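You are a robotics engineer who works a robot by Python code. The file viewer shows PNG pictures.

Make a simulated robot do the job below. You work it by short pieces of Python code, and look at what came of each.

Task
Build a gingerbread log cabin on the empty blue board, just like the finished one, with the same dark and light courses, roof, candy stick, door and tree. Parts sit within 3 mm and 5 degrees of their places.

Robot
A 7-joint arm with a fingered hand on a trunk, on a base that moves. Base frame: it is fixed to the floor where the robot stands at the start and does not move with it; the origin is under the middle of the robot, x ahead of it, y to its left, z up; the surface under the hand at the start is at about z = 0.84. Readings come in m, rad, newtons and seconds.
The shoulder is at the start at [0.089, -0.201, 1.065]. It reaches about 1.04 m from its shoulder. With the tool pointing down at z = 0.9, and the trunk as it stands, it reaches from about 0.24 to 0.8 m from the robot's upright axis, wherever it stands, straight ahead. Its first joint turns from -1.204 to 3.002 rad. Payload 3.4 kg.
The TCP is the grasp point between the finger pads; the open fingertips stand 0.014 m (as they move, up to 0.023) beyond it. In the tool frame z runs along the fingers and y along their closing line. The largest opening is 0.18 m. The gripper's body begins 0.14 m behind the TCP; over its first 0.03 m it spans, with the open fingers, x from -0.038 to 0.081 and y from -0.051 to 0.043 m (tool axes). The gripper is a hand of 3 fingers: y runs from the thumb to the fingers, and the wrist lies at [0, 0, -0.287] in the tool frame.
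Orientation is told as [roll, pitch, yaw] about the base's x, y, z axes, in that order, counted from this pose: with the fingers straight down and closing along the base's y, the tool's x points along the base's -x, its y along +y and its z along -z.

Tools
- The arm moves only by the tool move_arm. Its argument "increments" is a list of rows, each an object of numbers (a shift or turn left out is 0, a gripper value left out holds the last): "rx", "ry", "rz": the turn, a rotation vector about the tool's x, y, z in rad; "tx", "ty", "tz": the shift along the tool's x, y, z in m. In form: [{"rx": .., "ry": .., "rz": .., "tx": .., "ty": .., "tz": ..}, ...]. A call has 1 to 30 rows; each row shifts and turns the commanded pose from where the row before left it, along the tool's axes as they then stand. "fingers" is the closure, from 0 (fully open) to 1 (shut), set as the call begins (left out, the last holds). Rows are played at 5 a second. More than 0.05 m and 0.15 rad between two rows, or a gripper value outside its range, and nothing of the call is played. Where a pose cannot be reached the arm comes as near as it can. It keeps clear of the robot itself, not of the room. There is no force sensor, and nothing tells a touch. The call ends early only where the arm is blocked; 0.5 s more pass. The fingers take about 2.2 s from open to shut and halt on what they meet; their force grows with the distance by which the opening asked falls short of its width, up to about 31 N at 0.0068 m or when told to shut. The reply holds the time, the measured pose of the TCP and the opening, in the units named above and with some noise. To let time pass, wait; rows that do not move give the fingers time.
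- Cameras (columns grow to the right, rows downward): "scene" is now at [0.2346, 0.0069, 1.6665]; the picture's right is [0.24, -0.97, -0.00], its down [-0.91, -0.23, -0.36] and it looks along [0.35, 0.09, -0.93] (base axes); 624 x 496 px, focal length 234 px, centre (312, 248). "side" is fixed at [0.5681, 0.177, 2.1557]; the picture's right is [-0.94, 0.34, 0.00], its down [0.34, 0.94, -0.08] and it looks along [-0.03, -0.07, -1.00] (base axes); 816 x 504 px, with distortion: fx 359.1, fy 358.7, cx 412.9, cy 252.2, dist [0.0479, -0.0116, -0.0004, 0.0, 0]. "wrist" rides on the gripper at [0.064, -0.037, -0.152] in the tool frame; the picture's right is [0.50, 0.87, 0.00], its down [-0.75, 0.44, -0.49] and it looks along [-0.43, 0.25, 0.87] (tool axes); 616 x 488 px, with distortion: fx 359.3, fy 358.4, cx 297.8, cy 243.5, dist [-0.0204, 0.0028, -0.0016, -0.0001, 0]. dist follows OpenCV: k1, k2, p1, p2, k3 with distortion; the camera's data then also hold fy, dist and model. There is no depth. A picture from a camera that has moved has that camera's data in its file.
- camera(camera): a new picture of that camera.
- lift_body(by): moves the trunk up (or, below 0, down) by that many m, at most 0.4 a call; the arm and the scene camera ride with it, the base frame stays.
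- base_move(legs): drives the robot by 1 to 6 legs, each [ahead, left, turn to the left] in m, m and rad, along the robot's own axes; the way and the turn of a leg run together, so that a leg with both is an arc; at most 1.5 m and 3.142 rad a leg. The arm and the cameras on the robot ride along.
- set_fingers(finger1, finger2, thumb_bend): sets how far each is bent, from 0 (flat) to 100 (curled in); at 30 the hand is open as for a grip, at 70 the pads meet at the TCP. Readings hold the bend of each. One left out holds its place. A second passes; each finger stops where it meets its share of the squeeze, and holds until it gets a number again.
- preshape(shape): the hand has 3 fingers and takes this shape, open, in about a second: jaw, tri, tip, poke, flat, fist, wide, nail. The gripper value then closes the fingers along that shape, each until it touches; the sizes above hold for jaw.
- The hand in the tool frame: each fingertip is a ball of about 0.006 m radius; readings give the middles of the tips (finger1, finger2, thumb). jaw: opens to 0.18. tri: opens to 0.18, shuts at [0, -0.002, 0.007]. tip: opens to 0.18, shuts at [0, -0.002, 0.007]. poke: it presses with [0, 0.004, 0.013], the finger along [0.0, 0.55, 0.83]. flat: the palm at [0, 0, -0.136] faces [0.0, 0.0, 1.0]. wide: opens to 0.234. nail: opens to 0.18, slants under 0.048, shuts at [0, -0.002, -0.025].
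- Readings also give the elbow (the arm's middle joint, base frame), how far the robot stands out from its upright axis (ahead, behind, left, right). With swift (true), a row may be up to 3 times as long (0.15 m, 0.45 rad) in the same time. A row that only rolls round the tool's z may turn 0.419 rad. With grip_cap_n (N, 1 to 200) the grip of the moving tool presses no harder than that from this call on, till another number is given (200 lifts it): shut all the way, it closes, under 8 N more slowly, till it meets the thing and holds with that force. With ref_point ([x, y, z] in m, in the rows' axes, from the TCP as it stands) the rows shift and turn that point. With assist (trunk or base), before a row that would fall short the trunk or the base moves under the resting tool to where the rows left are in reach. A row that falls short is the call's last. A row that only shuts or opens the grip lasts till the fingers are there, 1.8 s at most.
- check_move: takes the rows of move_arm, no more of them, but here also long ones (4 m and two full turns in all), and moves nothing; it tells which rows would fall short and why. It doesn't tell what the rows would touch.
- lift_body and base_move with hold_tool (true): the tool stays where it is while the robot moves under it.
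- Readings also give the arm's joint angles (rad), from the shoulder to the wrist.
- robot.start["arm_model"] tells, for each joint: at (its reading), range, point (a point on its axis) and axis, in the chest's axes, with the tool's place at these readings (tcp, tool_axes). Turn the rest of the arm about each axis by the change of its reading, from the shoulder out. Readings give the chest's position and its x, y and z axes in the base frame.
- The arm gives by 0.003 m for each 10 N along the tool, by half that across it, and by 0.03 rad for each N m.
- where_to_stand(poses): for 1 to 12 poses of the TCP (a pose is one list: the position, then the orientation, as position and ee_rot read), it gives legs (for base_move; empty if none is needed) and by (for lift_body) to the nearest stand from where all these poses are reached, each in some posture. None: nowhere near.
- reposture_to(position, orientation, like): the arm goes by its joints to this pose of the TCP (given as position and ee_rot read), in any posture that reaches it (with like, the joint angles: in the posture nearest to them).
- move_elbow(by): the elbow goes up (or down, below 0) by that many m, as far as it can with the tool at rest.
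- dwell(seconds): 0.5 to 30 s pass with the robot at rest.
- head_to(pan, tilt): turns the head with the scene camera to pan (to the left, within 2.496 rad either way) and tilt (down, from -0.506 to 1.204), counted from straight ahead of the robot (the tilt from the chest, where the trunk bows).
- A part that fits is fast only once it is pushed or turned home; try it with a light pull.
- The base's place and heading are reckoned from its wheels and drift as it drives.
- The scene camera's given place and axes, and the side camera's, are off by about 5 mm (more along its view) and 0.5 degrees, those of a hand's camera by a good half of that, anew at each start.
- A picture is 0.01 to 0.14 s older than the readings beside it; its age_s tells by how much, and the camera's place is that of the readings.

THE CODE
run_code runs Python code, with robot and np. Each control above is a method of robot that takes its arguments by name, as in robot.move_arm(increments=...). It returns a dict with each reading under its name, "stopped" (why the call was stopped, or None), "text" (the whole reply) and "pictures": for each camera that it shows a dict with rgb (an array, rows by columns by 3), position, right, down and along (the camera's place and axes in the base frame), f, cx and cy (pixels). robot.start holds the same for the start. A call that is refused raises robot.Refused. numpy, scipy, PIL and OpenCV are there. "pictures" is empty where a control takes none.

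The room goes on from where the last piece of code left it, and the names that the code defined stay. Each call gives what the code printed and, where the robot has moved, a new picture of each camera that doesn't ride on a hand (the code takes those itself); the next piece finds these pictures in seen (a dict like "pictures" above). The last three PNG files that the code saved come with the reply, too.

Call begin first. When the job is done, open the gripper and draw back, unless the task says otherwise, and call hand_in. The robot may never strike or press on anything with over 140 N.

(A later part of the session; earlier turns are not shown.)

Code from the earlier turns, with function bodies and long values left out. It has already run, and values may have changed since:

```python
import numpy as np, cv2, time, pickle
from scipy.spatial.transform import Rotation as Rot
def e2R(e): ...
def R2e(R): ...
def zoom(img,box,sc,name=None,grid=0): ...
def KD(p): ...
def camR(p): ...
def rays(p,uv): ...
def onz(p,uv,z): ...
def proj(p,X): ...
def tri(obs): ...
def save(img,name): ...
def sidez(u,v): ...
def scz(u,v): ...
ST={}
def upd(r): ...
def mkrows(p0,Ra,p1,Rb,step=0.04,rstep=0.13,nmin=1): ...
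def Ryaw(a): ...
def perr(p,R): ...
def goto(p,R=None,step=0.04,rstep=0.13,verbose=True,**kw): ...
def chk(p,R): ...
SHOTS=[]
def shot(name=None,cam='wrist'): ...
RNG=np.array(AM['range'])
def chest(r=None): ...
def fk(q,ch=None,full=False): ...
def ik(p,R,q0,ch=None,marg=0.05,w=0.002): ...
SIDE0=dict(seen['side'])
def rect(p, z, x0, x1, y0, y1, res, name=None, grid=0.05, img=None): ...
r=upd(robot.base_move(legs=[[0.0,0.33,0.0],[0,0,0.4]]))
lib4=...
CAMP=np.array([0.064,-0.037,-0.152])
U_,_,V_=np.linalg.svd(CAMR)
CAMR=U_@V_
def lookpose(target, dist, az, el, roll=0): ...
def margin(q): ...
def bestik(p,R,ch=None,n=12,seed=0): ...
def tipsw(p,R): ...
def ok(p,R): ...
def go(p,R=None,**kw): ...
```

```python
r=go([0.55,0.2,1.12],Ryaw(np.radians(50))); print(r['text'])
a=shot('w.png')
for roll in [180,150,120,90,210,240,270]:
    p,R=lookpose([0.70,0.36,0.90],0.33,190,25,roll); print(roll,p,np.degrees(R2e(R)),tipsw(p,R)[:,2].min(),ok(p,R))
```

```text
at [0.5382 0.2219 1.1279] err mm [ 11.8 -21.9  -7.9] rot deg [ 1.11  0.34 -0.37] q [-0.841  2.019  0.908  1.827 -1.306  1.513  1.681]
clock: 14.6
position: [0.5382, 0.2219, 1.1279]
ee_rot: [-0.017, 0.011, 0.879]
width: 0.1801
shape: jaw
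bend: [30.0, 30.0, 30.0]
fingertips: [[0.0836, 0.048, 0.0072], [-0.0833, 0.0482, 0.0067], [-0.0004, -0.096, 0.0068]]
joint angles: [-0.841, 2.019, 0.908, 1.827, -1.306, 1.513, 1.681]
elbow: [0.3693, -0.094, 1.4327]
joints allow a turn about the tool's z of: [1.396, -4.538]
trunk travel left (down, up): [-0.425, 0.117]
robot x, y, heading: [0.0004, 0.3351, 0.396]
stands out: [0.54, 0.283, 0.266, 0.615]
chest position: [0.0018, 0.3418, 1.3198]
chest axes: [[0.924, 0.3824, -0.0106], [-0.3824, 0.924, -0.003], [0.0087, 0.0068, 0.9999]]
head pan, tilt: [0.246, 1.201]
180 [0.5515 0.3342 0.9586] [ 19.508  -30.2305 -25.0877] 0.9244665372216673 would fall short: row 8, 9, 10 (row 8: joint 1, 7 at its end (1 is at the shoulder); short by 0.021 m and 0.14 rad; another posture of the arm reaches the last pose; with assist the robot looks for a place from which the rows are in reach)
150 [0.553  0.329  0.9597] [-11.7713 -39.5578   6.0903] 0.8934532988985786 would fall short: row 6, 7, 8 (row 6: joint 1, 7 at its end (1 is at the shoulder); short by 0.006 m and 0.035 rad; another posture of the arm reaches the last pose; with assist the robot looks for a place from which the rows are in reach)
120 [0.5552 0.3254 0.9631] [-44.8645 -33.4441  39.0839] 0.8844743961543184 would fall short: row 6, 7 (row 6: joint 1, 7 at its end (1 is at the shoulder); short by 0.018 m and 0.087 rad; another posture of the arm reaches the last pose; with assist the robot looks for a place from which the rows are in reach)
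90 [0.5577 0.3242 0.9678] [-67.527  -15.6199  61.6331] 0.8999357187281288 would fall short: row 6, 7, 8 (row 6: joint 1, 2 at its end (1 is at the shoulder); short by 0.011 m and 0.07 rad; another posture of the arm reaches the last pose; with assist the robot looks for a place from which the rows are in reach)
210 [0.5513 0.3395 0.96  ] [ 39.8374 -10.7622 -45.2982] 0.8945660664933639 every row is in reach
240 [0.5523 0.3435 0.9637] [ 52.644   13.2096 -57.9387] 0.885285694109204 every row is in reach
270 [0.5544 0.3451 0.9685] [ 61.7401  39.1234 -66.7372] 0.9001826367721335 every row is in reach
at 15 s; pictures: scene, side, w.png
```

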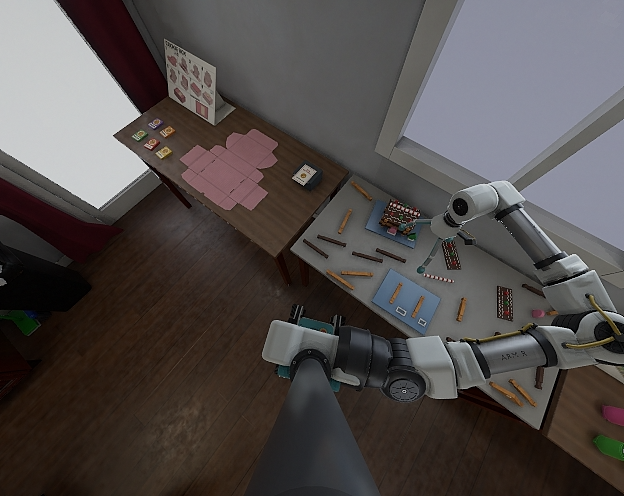

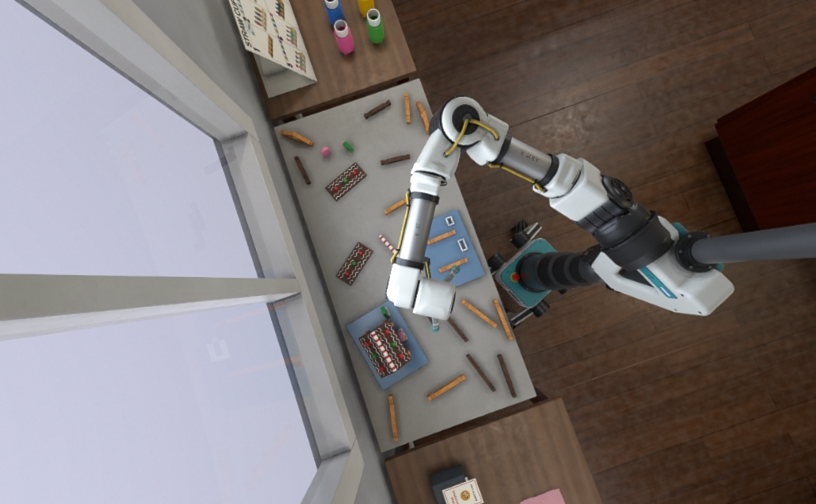

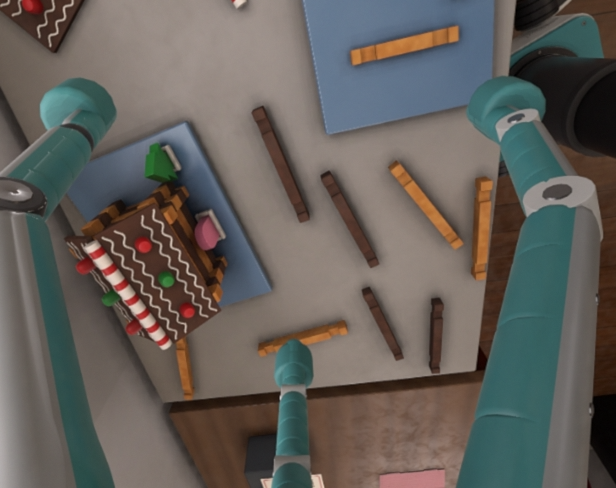

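```python
def go(p,R=None,**kw):
    if R is None: R=ST['R']
    t=ok(p,R)
    if not t.startswith('every row'): print('NOT GOING',t); return None
    return goto(p,R,**kw)
for az,el,d in [(235,35,0.34),(250,35,0.33),(220,35,0.34)]:
  for roll in [180,165,195]:
    p,R=lookpose([0.71,0.33,0.90],d,az,el,roll); print(az,roll,p,np.degrees(R2e(R)),tipsw(p,R)[:,2].min(),ok(p,R)[:80])
p,R=lookpose([0.70,0.31,0.88],0.33,245,38,180); print(tipsw(p,R))
r=go(p,R); a=shot(); zoom(a['rgb'],(0,0,616,488),2,'w.png');
```

```text
235 180 [0.6257 0.2103 0.9896] [ 13.3318 -21.9046  22.6356] 0.9621629593885135 every row is in reach
235 165 [0.628  0.2088 0.9898] [  1.1508 -27.212   36.3563] 0.9460200451830683 every row is in reach
235 195 [0.6236 0.2121 0.99  ] [ 23.4656 -14.2817  10.8373] 0.946969921452472 every row is in reach
250 180 [0.6624 0.2003 0.9838] [ 13.3318 -21.9046  37.6356] 0.956427195025003 every row is in reach
250 165 [0.665  0.1995 0.9841] [  1.1508 -27.212   51.3563] 0.9402842808195577 every row is in reach
250 195 [0.6599 0.2014 0.9842] [ 23.4656 -14.2817  25.8373] 0.9412341570889615 every row is in reach
220 180 [0.5976 0.2362 0.9896] [ 13.3318 -21.9046   7.6356] 0.9621629593885135 every row is in reach
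220 165 [0.5995 0.2342 0.9898] [  1.1508 -27.212   21.3563] 0.9460200451830683 every row is in reach
220 195 [0.596  0.2385 0.99  ] [ 23.4656 -14.2817  -4.1627] 0.946969921452472 every row is in reach
[[0.5499 0.1859 0.9457]
 [0.6814 0.2722 1.0016]
 [0.7015 0.1165 0.9466]]
at [0.6488 0.1824 0.9671] err mm [-5.6  6.7  3.9] rot deg [-0.51  0.08  0.04] q [-0.871  1.895  0.422  1.632 -1.084  0.756  1.388]
at 16 s; pictures: scene, side, w.png
```

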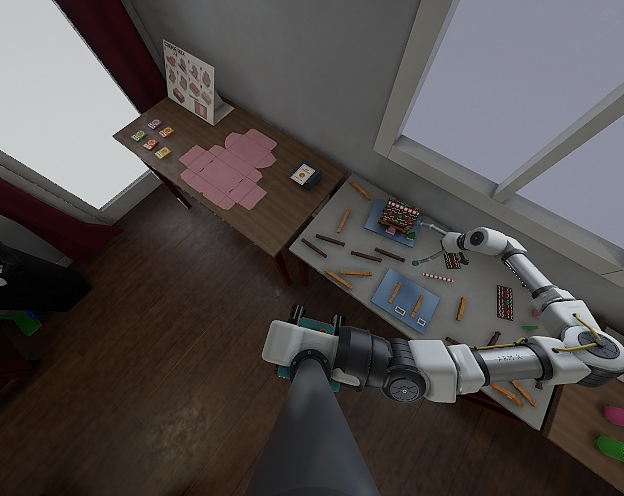

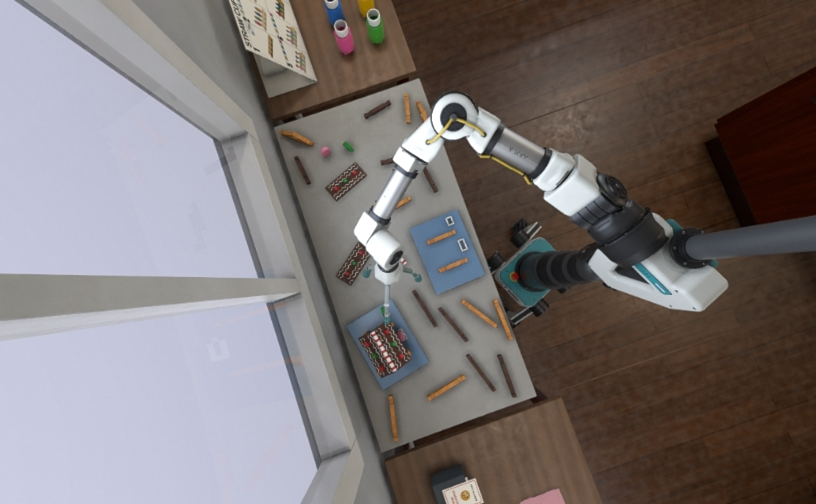

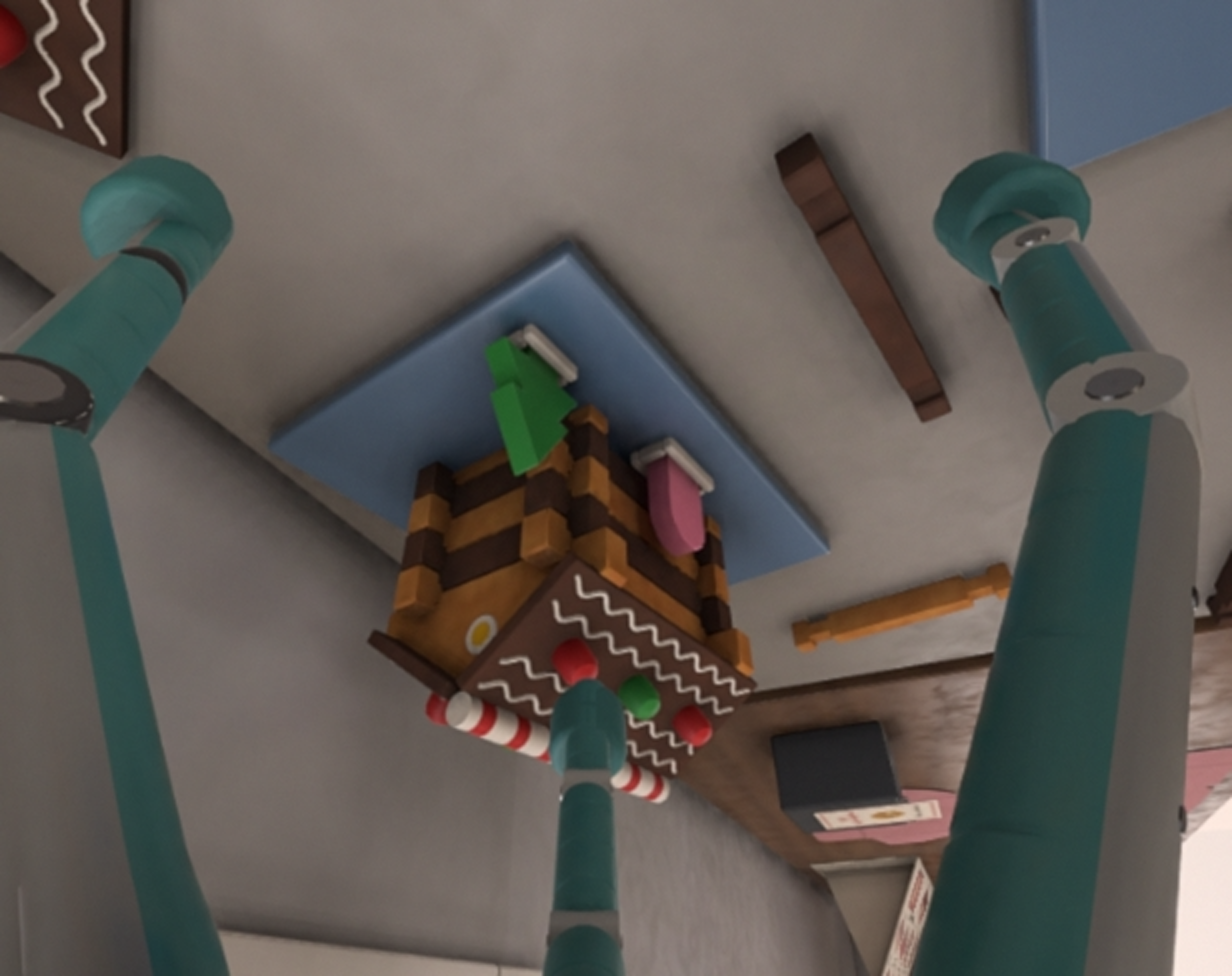

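```python
def brief(r): print(r['clock'],r['position'],r['ee_rot'],r['chest position'],r['chest axes'][2],r['robot x, y, heading'])
brief(ST['r'])
for i in range(5): brief(upd(robot.dwell(seconds=0.5)))
def avg(n=4,name=None):
    ps=[shot() for i in range(n)]
    for q in ps[1:]: SHOTS.pop()
    p=ps[0]; p['rgb']=np.round(np.mean([q['rgb'].astype(float) for q in ps],0)).astype(np.uint8)
    if name: save(p['rgb'],name)
    return p
def gam(im,g=0.7): return (255*(im/255.)**g).astype(np.uint8)
a=avg(); save(gam(zoom(a['rgb'],(160,130,400,420),4))[::-1,::-1].copy(),'w.png')
```

```text
16.3 [0.6488, 0.1824, 0.9671] [0.21, -0.344, 0.577] [0.0061, 0.333, 1.3161] [0.0116, 0.0014, 0.9999] [-0.0021, 0.3355, 0.394]
16.8 [0.6568, 0.1622, 0.9604] [0.224, -0.344, 0.566] [0.0132, 0.3156, 1.3153] [0.0156, -0.0077, 0.9998] [0.0008, 0.3267, 0.396]
17.3 [0.6493, 0.181, 0.9668] [0.208, -0.343, 0.578] [0.0043, 0.3377, 1.3151] [0.01, 0.0057, 0.9999] [0.0003, 0.335, 0.391]
17.8 [0.6536, 0.1697, 0.9627] [0.217, -0.343, 0.57] [0.0123, 0.3186, 1.3147] [0.0153, -0.0064, 0.9999] [0.0034, 0.3313, 0.393]
18.4 [0.652, 0.1718, 0.9647] [0.213, -0.341, 0.572] [0.0066, 0.3301, 1.3152] [0.0119, 0.0013, 0.9999] [0.0024, 0.3307, 0.391]
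18.9 [0.6509, 0.1748, 0.9659] [0.215, -0.344, 0.575] [0.0096, 0.3271, 1.3159] [0.0132, -0.0014, 0.9999] [0.001, 0.3281, 0.395]
at 19 s; pictures: scene, side, w.png
```

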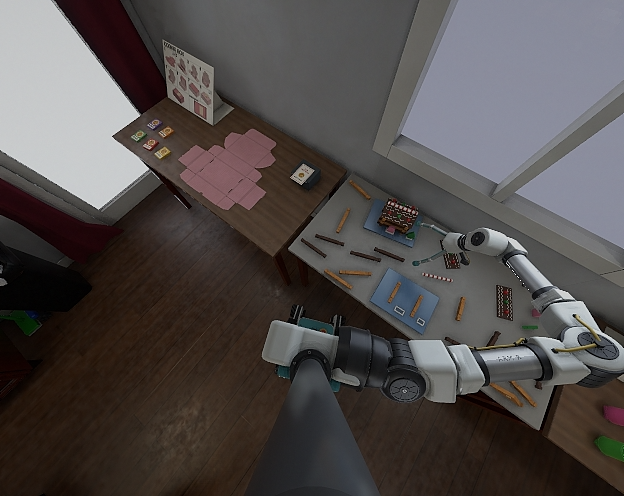

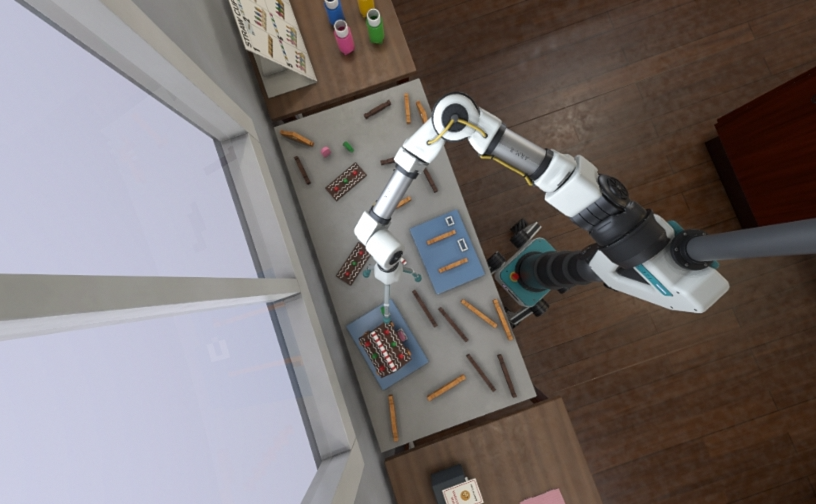

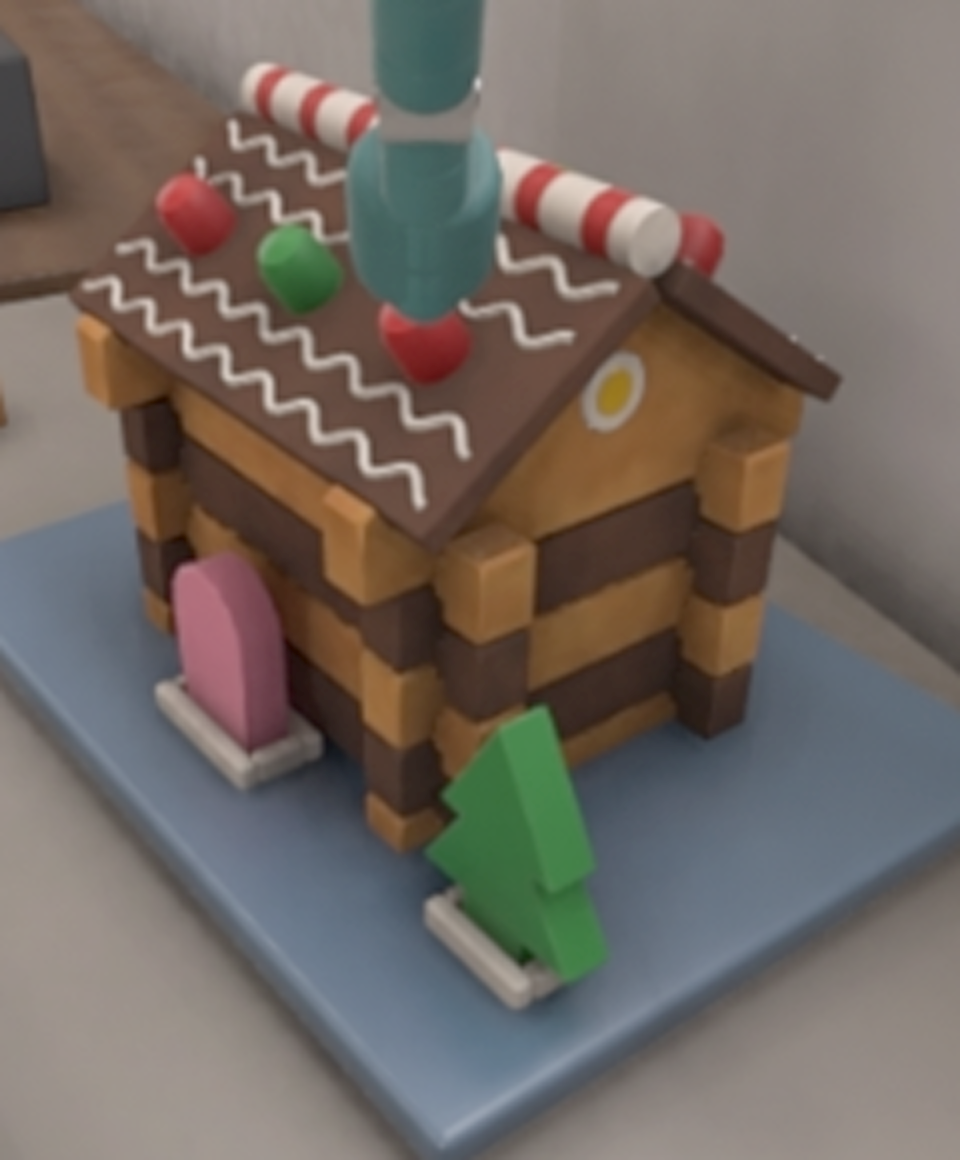

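```python
t0=time.time()
for i in range(14): brief(upd(robot.dwell(seconds=0.5)))
print(time.time()-t0)
a=avg(); save(gam(zoom(a['rgb'],(160,130,400,420),4))[::-1,::-1].copy(),'w0.png'); M1=a
import os; os.remove('w0.png')
```

```text
19.4 [0.654, 0.1685, 0.963] [0.217, -0.341, 0.571] [0.0096, 0.3237, 1.3148] [0.0135, -0.0023, 0.9999] [0.0018, 0.3344, 0.393]
19.9 [0.6499, 0.1738, 0.9651] [0.213, -0.345, 0.574] [0.0081, 0.3287, 1.3144] [0.0125, 0.0, 0.9999] [0.0004, 0.3334, 0.396]
20.4 [0.652, 0.1707, 0.964] [0.217, -0.343, 0.573] [0.0092, 0.3266, 1.315] [0.0133, -0.0017, 0.9999] [0.0007, 0.3344, 0.392]
20.9 [0.6518, 0.1724, 0.9642] [0.217, -0.343, 0.573] [0.0081, 0.3271, 1.3148] [0.0131, -0.0014, 0.9999] [0.0006, 0.3347, 0.392]
21.4 [0.6519, 0.1724, 0.9643] [0.217, -0.343, 0.573] [0.008, 0.3272, 1.3148] [0.0131, -0.0013, 0.9999] [0.0006, 0.3347, 0.392]
21.9 [0.6518, 0.1724, 0.9642] [0.217, -0.343, 0.573] [0.008, 0.3273, 1.3148] [0.013, -0.0012, 0.9999] [0.0006, 0.3347, 0.392]
22.4 [0.6519, 0.1723, 0.9642] [0.217, -0.341, 0.573] [0.008, 0.3273, 1.3148] [0.013, -0.0012, 0.9999] [0.0006, 0.3346, 0.392]
22.9 [0.6519, 0.1723, 0.9642] [0.217, -0.343, 0.573] [0.008, 0.3273, 1.3148] [0.013, -0.0012, 0.9999] [0.0006, 0.3346, 0.392]
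23.4 [0.6519, 0.1723, 0.9642] [0.217, -0.343, 0.573] [0.008, 0.3273, 1.3148] [0.013, -0.0012, 0.9999] [0.0006, 0.3346, 0.392]
24.0 [0.6519, 0.1724, 0.9642] [0.217, -0.343, 0.573] [0.008, 0.3273, 1.3148] [0.013, -0.0012, 0.9999] [0.0006, 0.3347, 0.392]
24.5 [0.6519, 0.1724, 0.9642] [0.217, -0.343, 0.573] [0.008, 0.3273, 1.3148] [0.013, -0.0012, 0.9999] [0.0006, 0.3347, 0.392]
25.0 [0.6519, 0.1724, 0.9642] [0.217, -0.343, 0.573] [0.008, 0.3273, 1.3148] [0.013, -0.0012, 0.9999] [0.0006, 0.3347, 0.392]
25.5 [0.6519, 0.1724, 0.9642] [0.217, -0.343, 0.573] [0.008, 0.3273, 1.3148] [0.013, -0.0012, 0.9999] [0.0006, 0.3347, 0.392]
26.0 [0.6519, 0.1723, 0.9642] [0.217, -0.343, 0.573] [0.008, 0.3273, 1.3148] [0.013, -0.0012, 0.9999] [0.0006, 0.3347, 0.392]
5.768479824066162
at 26 s; pictures: scene, side
```

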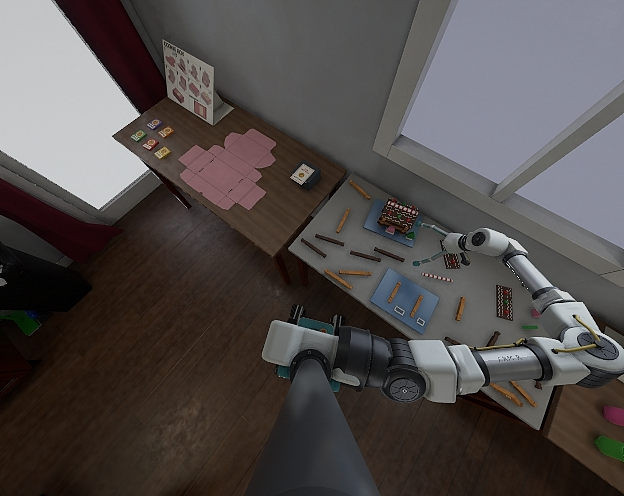

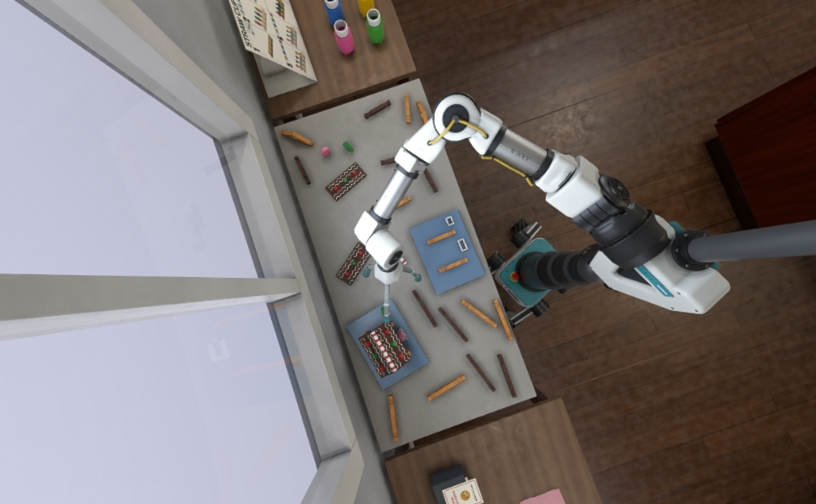

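```python
lib5=r'''
def settle(tol=0.0003,maxn=16):
    prev=ST['p'].copy();k=0
    for i in range(maxn):
        upd(robot.dwell(seconds=0.5))
        if np.linalg.norm(ST['p']-prev)<tol: k+=1
        else: k=0
        prev=ST['p'].copy()
        if k>=2: break
    return i+1
def smrows(Ra,d,rv,n):
    # d: world shift, rv: tool-frame rotvec; smooth profile
    t=np.linspace(0,1,n+1); s=t-np.sin(2*np.pi*t)/(2*np.pi) if n>3 else t
    if n>3: s=0.5*s+0.5*(1-np.cos(np.pi*t))/2
    rows=[];R=Ra.copy()
    for i in range(n):
        ds=s[i+1]-s[i]; tt=R.T@d*ds; rr=rv*ds
        rows.append(dict(tx=float(tt[0]),ty=float(tt[1]),tz=float(tt[2]),rx=float(rr[0]),ry=float(rr[1]),rz=float(rr[2])))
        R=R@Rot.from_rotvec(rr).as_matrix()
    return rows
CMD={}
def sync(): CMD['p']=ST['p'].copy();CMD['R']=ST['R'].copy()
def mv(p=None,R=None,v=0.10,w=0.45,nmin=6,st=True,check=True,verbose=True,**kw):
    # move the commanded pose to p,R (mean speeds v,w)
    p=CMD['p'].copy() if p is None else np.array(p,float); R=CMD['R'].copy() if R is None else R
    d=p-CMD['p']; rv=Rot.from_matrix(CMD['R'].T@R).as_rotvec()
    n=int(max(nmin,np.ceil(np.linalg.norm(d)/v*5),np.ceil(np.linalg.norm(rv)/min(w,0.41)*5)))
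    k=int(np.ceil(n/30)); n=int(np.ceil(n/k))
    if check:
        rows=mkrows(CMD['p'],CMD['R'],p,R,0.05,0.15)
        if len(rows)>30: rows=mkrows(CMD['p'],CMD['R'],p,R,0.15,0.3)
        t=robot.check_move(increments=rows)['text'].split('\n')[0]
        if not t.startswith('every row'): raise RuntimeError('unreachable: '+t)
    for j in range(k):
        r=upd(robot.move_arm(increments=smrows(CMD['R'],d/k,rv/k,n),**kw))
        CMD['p']=CMD['p']+d/k; CMD['R']=CMD['R']@Rot.from_rotvec(rv/k).as_matrix()
        if r['stopped'] or 'out of reach' in r['text']:
            print(r['text']); settle(); sync(); raise RuntimeError('stopped: '+str(r['stopped']))
    ns=settle() if st else 0
    if verbose:
        e,wv=perr(CMD['p'],CMD['R']); print('at',ST['p'],'cmd-meas',np.round(e*1e3,1),np.round(np.degrees(wv),2),'q',np.round(ST['q'],2),'ns',ns)
    return ST['r']
def rel(dx=0,dy=0,dz=0,dyaw=0,**kw):
    return mv(CMD['p']+np.array([dx,dy,dz]),Rot.from_rotvec([0,0,dyaw]).as_matrix()@CMD['R'],**kw)
def avg(n=3,name=None):
    ps=[shot() for i in range(n)]
    for q in ps[1:]: SHOTS.pop()
    p=ps[0]; p['rgb']=np.round(np.mean([q['rgb'].astype(float) for q in ps],0)).astype(np.uint8)
    p['cp']=CMD['p'].copy();p['cR']=CMD['R'].copy()
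    if name: save(p['rgb'],name)
    return p
def gam(im,g=0.7): return (255*(im/255.)**g).astype(np.uint8)
def around(p,X,half,sc,name=None,flip=False,g=0.7):
    u,v=proj(p,X)[0]; im=gam(zoom(p['rgb'],(u-half[0],v-half[1],u+half[0],v+half[1]),sc),g)
    if flip: im=im[::-1,::-1].copy()
    if name: save(im,name)
    return im
'''
open('lib5.py','w').write(lib5); exec(lib5); sync()
p,R=lookpose([0.735,0.29,0.885],0.31,268,20,180); print(p,tipsw(p,R),p+R@CAMP,p+R@[0,0,-0.287])
rel(dy=-0.05,dz=0.02)
mv(p,R); M2=avg(); around(M2,[0.735,0.29,0.90],(130,130),4,'a.png',True);
```

```text
[0.7298 0.1537 0.9234] [[0.6456 0.1242 0.8863]
 [0.7321 0.2312 0.9807]
 [0.8122 0.1192 0.8875]] [ 0.7248 -0.0011  0.991 ] [ 0.7235 -0.0325  1.1417]
at [0.6491 0.1262 0.9848] cmd-meas [ 2.8 -3.9 -0.6] [0. 0. 0.] q [-0.74  1.76  0.4   1.6  -1.14  0.9   1.31] ns 2
at [0.7256 0.1573 0.9263] cmd-meas [ 4.2 -3.6 -2.9] [0.18 0.29 0.52] q [-1.12  2.35 -0.17  1.29  0.65  0.95 -0.3 ] ns 4
at 34 s; pictures: scene, side, a.png
```

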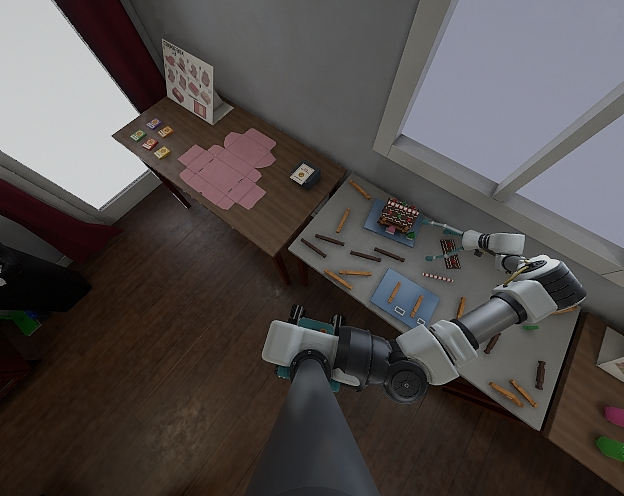

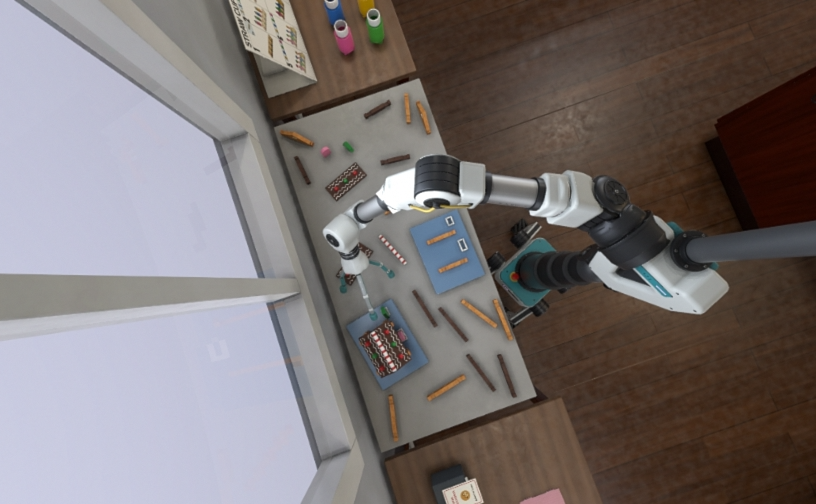

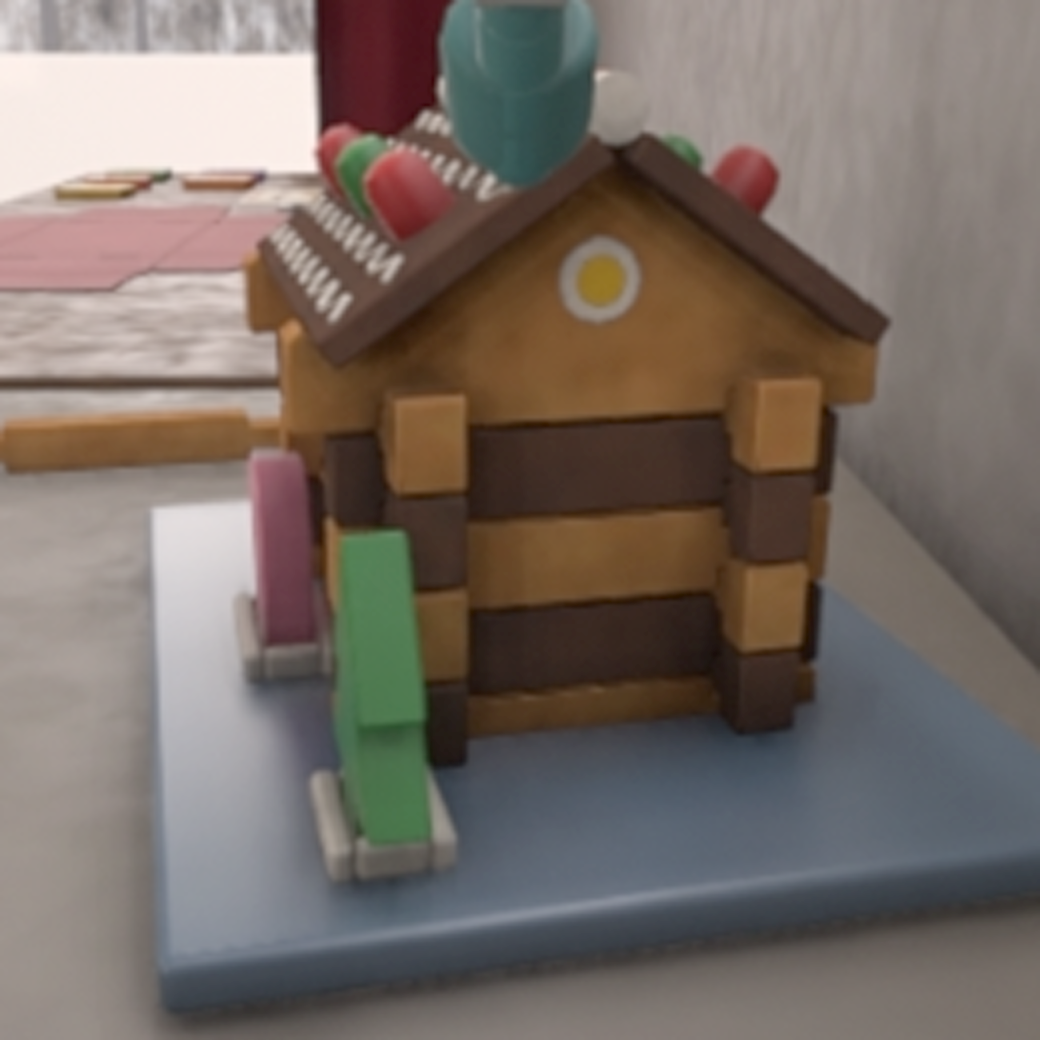

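```python
mv([0.62,0.12,1.0],e2R([0.215,-0.343,0.573]),st=False)
p,R=lookpose([0.68,0.35,0.88],0.31,210,35,180); print(p,tipsw(p,R),p+R@CAMP,p+R@[0,0,-0.287])
mv(p,R); M3=avg(); around(M3,[0.70,0.35,0.90],(130,130),4,'a.png',True);
mv([0.62,0.27,1.06],R,st=False)
p,R=lookpose([0.735,0.345,0.93],0.29,250,80,180); print(p,tipsw(p,R),p+R@CAMP,p+R@[0,0,-0.287])
mv(p,R); M4=avg(); around(M4,[0.73,0.35,0.90],(170,170),3,'b.png',True);
```

```text
at [0.6173 0.1248 1.0017] cmd-meas [ 2.7 -4.8 -1.7] [-0.23  0.06 -0.06] q [-0.47  2.43 -0.52  1.97  0.34  0.39  0.21] ns 0
[0.5743 0.2894 0.9524] [[0.4973 0.341  0.925 ]
 [0.6518 0.3347 0.9877]
 [0.5816 0.1972 0.9258]] [0.4601 0.223  1.0578] [0.4675 0.2276 1.2115]
at [0.5724 0.2936 0.9536] cmd-meas [ 1.9 -4.2 -1.2] [-0.17  0.16  0.26] q [-0.79  2.39  0.09  2.35  0.53 -0.56  0.82] ns 2
at [0.6166 0.2739 1.0605] cmd-meas [ 3.4 -3.9 -0.5] [-0.02 -0.02  0.26] q [-0.49  2.35  0.13  2.33  1.19 -0.55  0.25] ns 0
[0.7239 0.3155 1.0476] [[0.6292 0.2986 1.0572]
 [0.7537 0.3988 1.0091]
 [0.7863 0.2429 1.057 ]] [0.7178 0.2977 1.2156] [0.7568 0.4056 1.3181]
Traceback (most recent call last):
  File "code15", line 7, in <module>
    mv(p,R); M4=avg(); around(M4,[0.73,0.35,0.90],(170,170),3,'b.png',True);
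    ~~^^^^^
RuntimeError: unreachable: would fall short: row 6, 7 (row 6: joint 1, 2 at its end (1 is at the shoulder); short by 0.009 m and 0.07 rad; another posture of the arm reaches the last pose; with assist the robot looks for a place from which the rows are in reach)
at 41 s; pictures: scene, side, a.png
```

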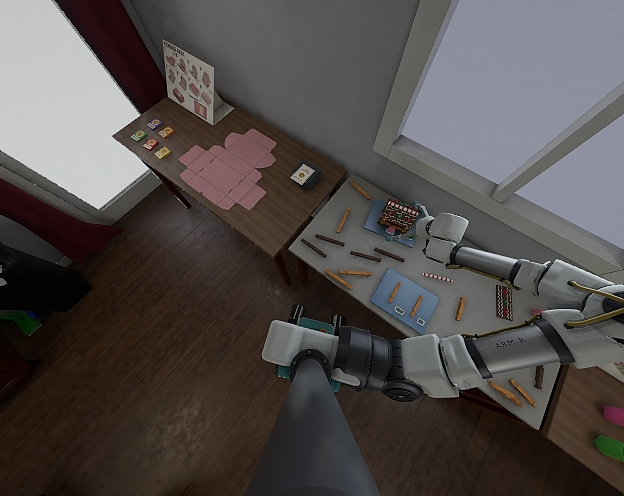

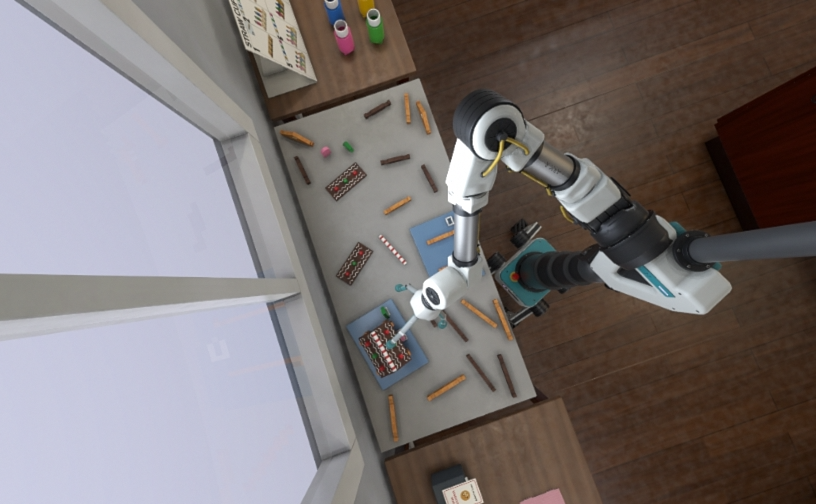

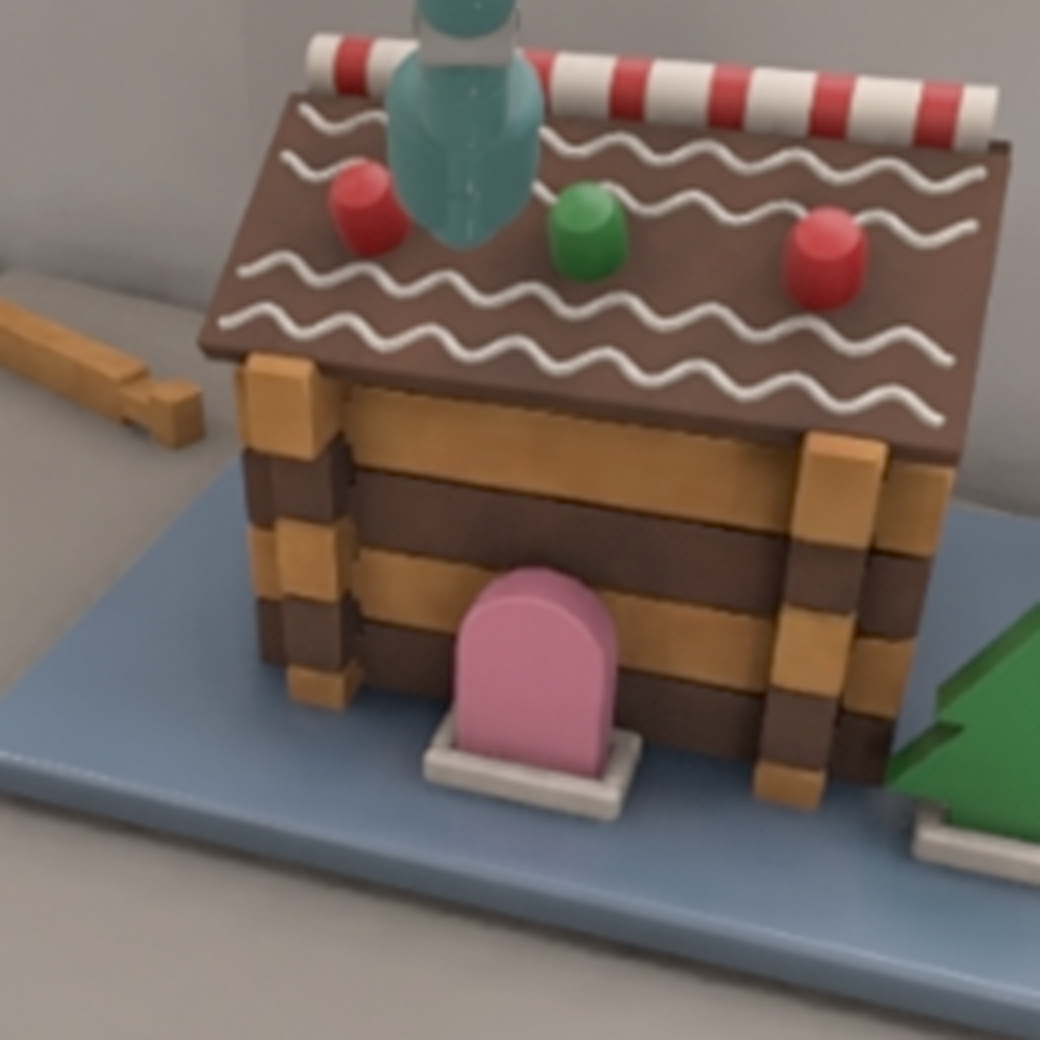

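```python
p,R=lookpose([0.42,0.075,0.86],0.245,272,30,180); print(p,tipsw(p,R),p+R@CAMP,p+R@[0,0,-0.287])
mv([0.58,0.05,1.05],Ryaw(np.radians(50)),st=False)
mv(p+[0,0,0.08],R,st=False)
print(ST['r']['elbow'])
mv(p+[0,0,0.01],R); B1=avg(); around(B1,[0.41,0.075,0.86],(150,90),4,'a.png',True);
p2=p+[0.11,-0.175,-0.005]
mv(p2+[0,0,0.04],R,st=False); print(tipsw(p2,R))
mv(p2+[0,0,0.005],R); B2=avg(); around(B2,[0.53,-0.1,0.85],(120,60),6,'b.png',True);
```

```text
[0.4221 0.0036 0.889 ] [[ 0.3403 -0.0376  0.8581]
 [ 0.4186  0.0899  0.932 ]
 [ 0.5069 -0.0307  0.8591]] [ 0.4274 -0.137   0.9825] [ 0.4273 -0.1418  1.1363]
at [0.5774 0.0548 1.0525] cmd-meas [ 2.6 -4.8 -2.5] [ 0.09 -0.07  0.38] q [-0.22  2.11 -0.04  2.09  1.92 -1.09 -1.56] ns 0
at [0.4188 0.0079 0.9706] cmd-meas [ 3.3 -4.3 -1.6] [ 0.11 -0.09  0.09] q [ 0.6   2.1  -1.16  2.2   2.35 -0.77 -2.55] ns 0
[0.152, -0.1952, 1.4665]
at [0.4186 0.0104 0.9018] cmd-meas [ 3.5 -6.8 -2.8] [ 0.11 -0.09  0.09] q [ 0.53  1.98 -1.23  2.15  2.28 -0.64 -2.57] ns 3
at [ 0.5282 -0.166   0.9251] cmd-meas [ 3.9 -5.4 -1.1] [ 0.11 -0.09  0.2 ] q [ 0.71  1.77 -1.21  1.38  2.4  -1.21 -2.91] ns 0
[[ 0.4503 -0.2126  0.8531]
 [ 0.5286 -0.0851  0.927 ]
 [ 0.6169 -0.2057  0.8541]]
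at [ 0.5283 -0.165   0.8908] cmd-meas [ 3.8 -6.4 -1.8] [ 0.11 -0.09  0.09] q [ 0.69  1.72 -1.25  1.34  2.42 -1.17 -2.96] ns 2
at 54 s; pictures: scene, side, a.png, b.png
```

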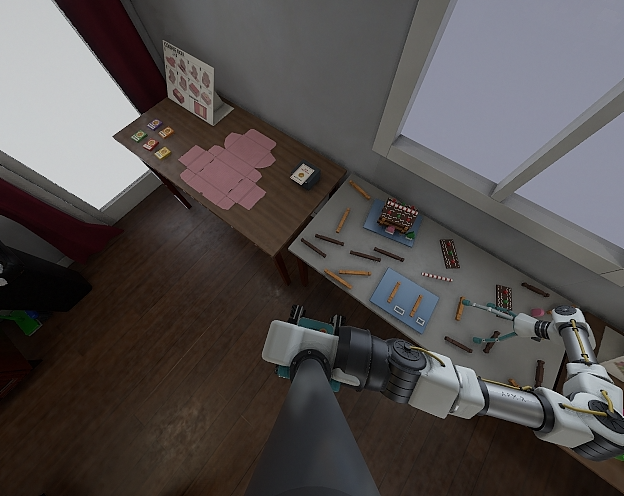

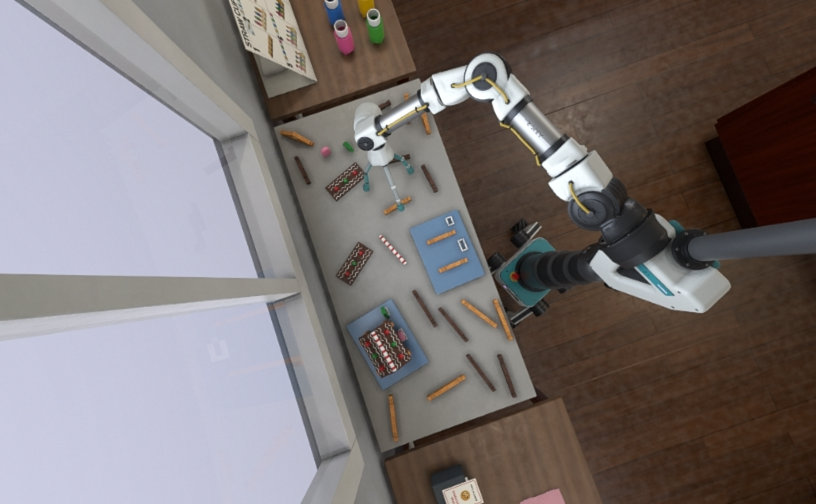

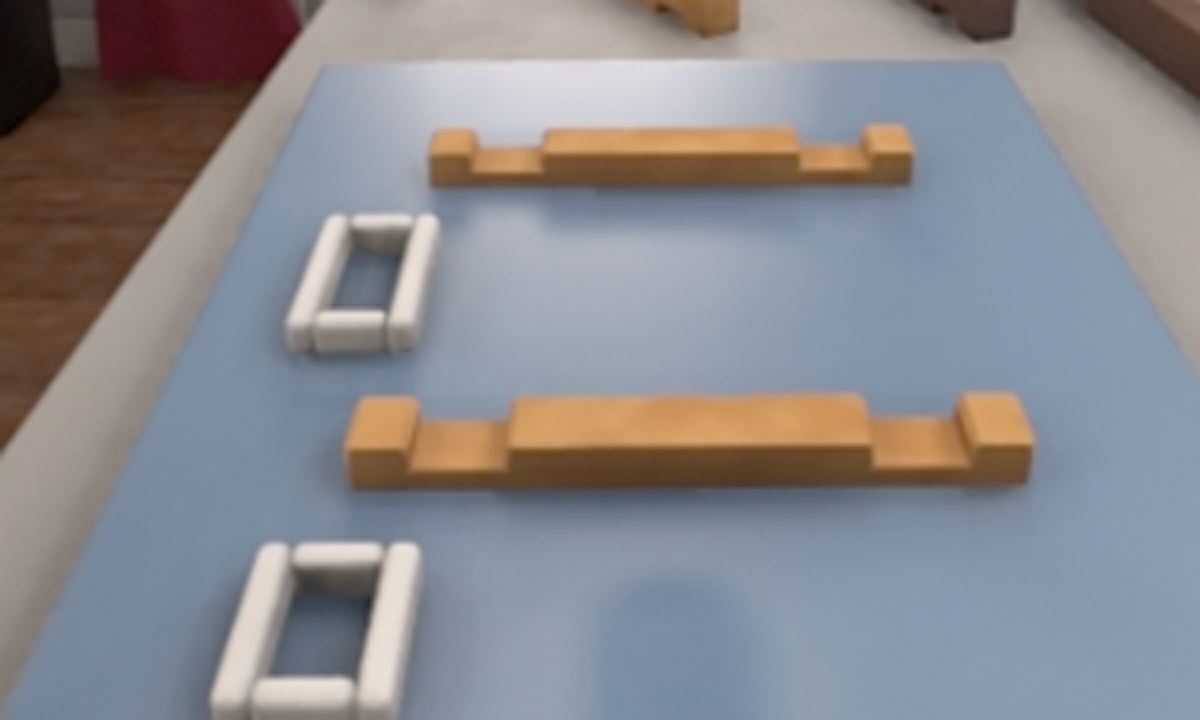

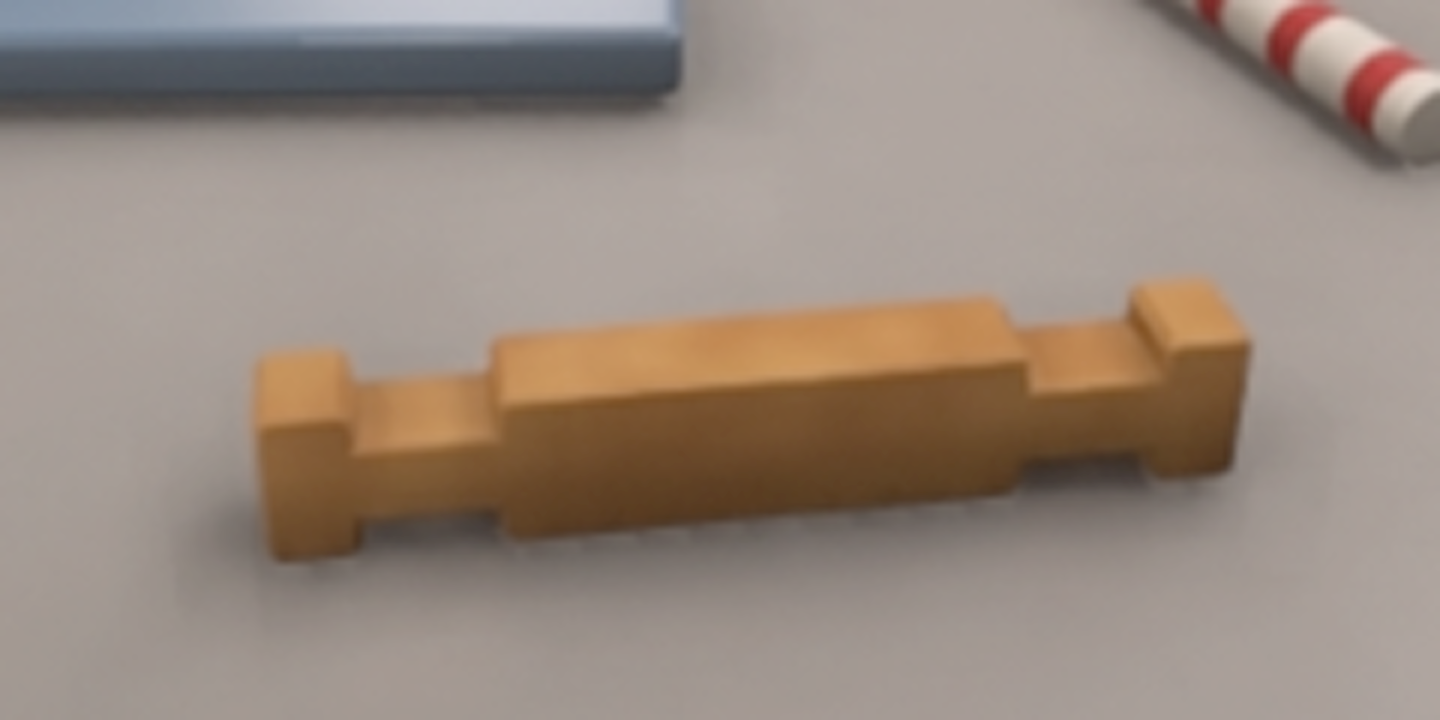

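```python
rel(dz=0.12,st=False)
mv([0.45,-0.05,1.10],Ryaw(np.radians(50)))
q=ST['q'].copy(); like=q.copy(); like[4]-=np.pi; like[5]*=-1; like[6]+=np.pi
print(q,like)
r=upd(robot.reposture_to(position=[0.45,-0.05,1.10],orientation=[0,0,np.radians(90)],like=[float(v) for v in like])); settle(); sync(); print(ST['r']['text'])
Z=[{'tx':0}]
def fing(c,n=2,**kw):
    r=upd(robot.move_arm(increments=Z*n,fingers=c,**kw)); return r
ims=[]
for sh in ['jaw','tip','nail']:
    upd(robot.preshape(shape=sh))
    for c in [0,0.5,0.7,0.8,0.9,1.0]:
        r=fing(c); upd(robot.dwell(seconds=0.5)); r=ST['r']
        print(sh,c,r['width'],r['bend'],r['fingertips'])
        if c in(0.7,0.9): ims.append(shot()['rgb'])
    fing(0)
upd(robot.preshape(shape='jaw'))
save(np.vstack([np.hstack(ims[0::2]),np.hstack(ims[1::2])]),'a.png')
```

```text
at [ 0.5288 -0.167   1.0103] cmd-meas [ 3.3 -4.4 -1.3] [ 0.11 -0.09  0.09] q [ 0.72  1.88 -1.07  1.44  2.39 -1.33 -2.82] ns 0
at [ 0.4467 -0.0436  1.1014] cmd-meas [ 3.3 -6.4 -1.4] [ 0.14 -0.19  0.27] q [ 0.43  2.34 -0.66  2.35  2.04 -1.05 -1.8 ] ns 3
[ 0.433  2.344 -0.66   2.354  2.04  -1.049 -1.803] [ 0.433   2.344  -0.66    2.354  -1.1016  1.049   1.3386]
clock: 66.7
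position: [0.449, -0.051, 1.1002]
ee_rot: [-0.001, -0.002, 1.574]
width: 0.1801
shape: jaw
bend: [30.0, 30.0, 30.0]
fingertips: [[0.0836, 0.048, 0.0072], [-0.0833, 0.0482, 0.0067], [-0.0004, -0.096, 0.0068]]
joint angles: [0.977, 2.023, -0.993, 1.981, -1.337, 1.491, 0.414]
elbow: [0.1329, -0.2154, 1.4101]
trunk travel left (down, up): [-0.421, 0.121]
robot x, y, heading: [0.0006, 0.3347, 0.392]
stands out: [0.368, 0.286, 0.264, 0.657]
chest position: [0.0069, 0.325, 1.3152]
chest axes: [[0.924, 0.3822, -0.01], [-0.3822, 0.9241, 0.0063], [0.0117, -0.002, 0.9999]]
head pan, tilt: [0.246, 1.201]
jaw 0 0.1801 [30.0, 30.0, 30.0] [[0.0836, 0.048, 0.0072], [-0.0833, 0.0482, 0.0067], [-0.0004, -0.096, 0.0068]]
jaw 0.5 0.0898 [50.0, 50.0, 50.0] [[0.044, 0.026, 0.0065], [-0.0443, 0.0252, 0.0075], [0.0004, -0.0524, 0.0063]]
jaw 0.7 0.054 [58.0, 58.0, 58.0] [[0.0282, 0.0175, 0.0072], [-0.0289, 0.0174, 0.0078], [0.0, -0.0332, 0.0063]]
jaw 0.8 0.0349 [62.0, 62.0, 62.0] [[0.0211, 0.013, 0.0087], [-0.0211, 0.0118, 0.0074], [-0.0006, -0.0235, 0.0076]]
jaw 0.9 0.0184 [66.0, 66.0, 66.0] [[0.013, 0.0075, 0.0069], [-0.0127, 0.0076, 0.0077], [0.0003, -0.0143, 0.006]]
jaw 1.0 0.0001 [70.0, 70.0, 73.0] [[0.0034, 0.0046, 0.0075], [-0.0041, 0.0039, 0.0072], [0.0004, -0.0008, 0.0051]]
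tip 0 0.1798 [30.0, 30.0, 29.0] [[0.083, 0.0482, 0.0082], [-0.0836, 0.0477, 0.0078], [-0.0004, -0.0971, 0.0077]]
tip 0.5 0.0894 [50.0, 50.0, 50.0] [[0.0452, 0.0262, 0.0072], [-0.0438, 0.0253, 0.0077], [0.0002, -0.0509, 0.0064]]
tip 0.7 0.0534 [58.0, 58.0, 58.0] [[0.0287, 0.0171, 0.0069], [-0.0289, 0.0173, 0.0067], [-0.0002, -0.0334, 0.0071]]
tip 0.8 0.0352 [62.0, 62.0, 62.0] [[0.0213, 0.0116, 0.0066], [-0.0207, 0.0119, 0.007], [0.0, -0.024, 0.0064]]
tip 0.9 0.0175 [66.0, 66.0, 66.0] [[0.0128, 0.0073, 0.0076], [-0.0128, 0.0074, 0.007], [-0.0003, -0.0155, 0.0085]]
tip 1.0 0.0001 [70.0, 70.0, 72.0] [[0.0029, 0.005, 0.007], [-0.0035, 0.0046, 0.0073], [0.0007, 0.0002, 0.0046]]
nail 0 0.1794 [30.0, 30.0, 29.0] [[0.0832, 0.0477, 0.0066], [-0.0827, 0.0481, 0.007], [-0.0001, -0.0969, 0.0068]]
nail 0.5 0.0893 [50.0, 50.0, 50.0] [[0.0438, 0.0245, 0.0065], [-0.044, 0.0251, 0.0067], [0.0001, -0.0517, 0.0077]]
nail 0.7 0.0541 [61.0, 61.0, 48.0] [[0.0286, 0.017, -0.0166], [-0.029, 0.017, -0.0161], [0.0006, -0.034, -0.0165]]
nail 0.8 0.0363 [67.0, 67.0, 48.0] [[0.0205, 0.0125, -0.025], [-0.0208, 0.0119, -0.0248], [-0.0002, -0.0237, -0.025]]
nail 0.9 0.0177 [71.0, 71.0, 48.0] [[0.0132, 0.0075, -0.0247], [-0.0133, 0.0077, -0.0249], [-0.0003, -0.0152, -0.0243]]
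nail 1.0 0.0001 [75.0, 75.0, 50.0] [[0.0039, 0.002, -0.0251], [-0.0039, 0.0032, -0.0257], [0.0, -0.0035, -0.0264]]
at 108 s; pictures: scene, side, a.png
```

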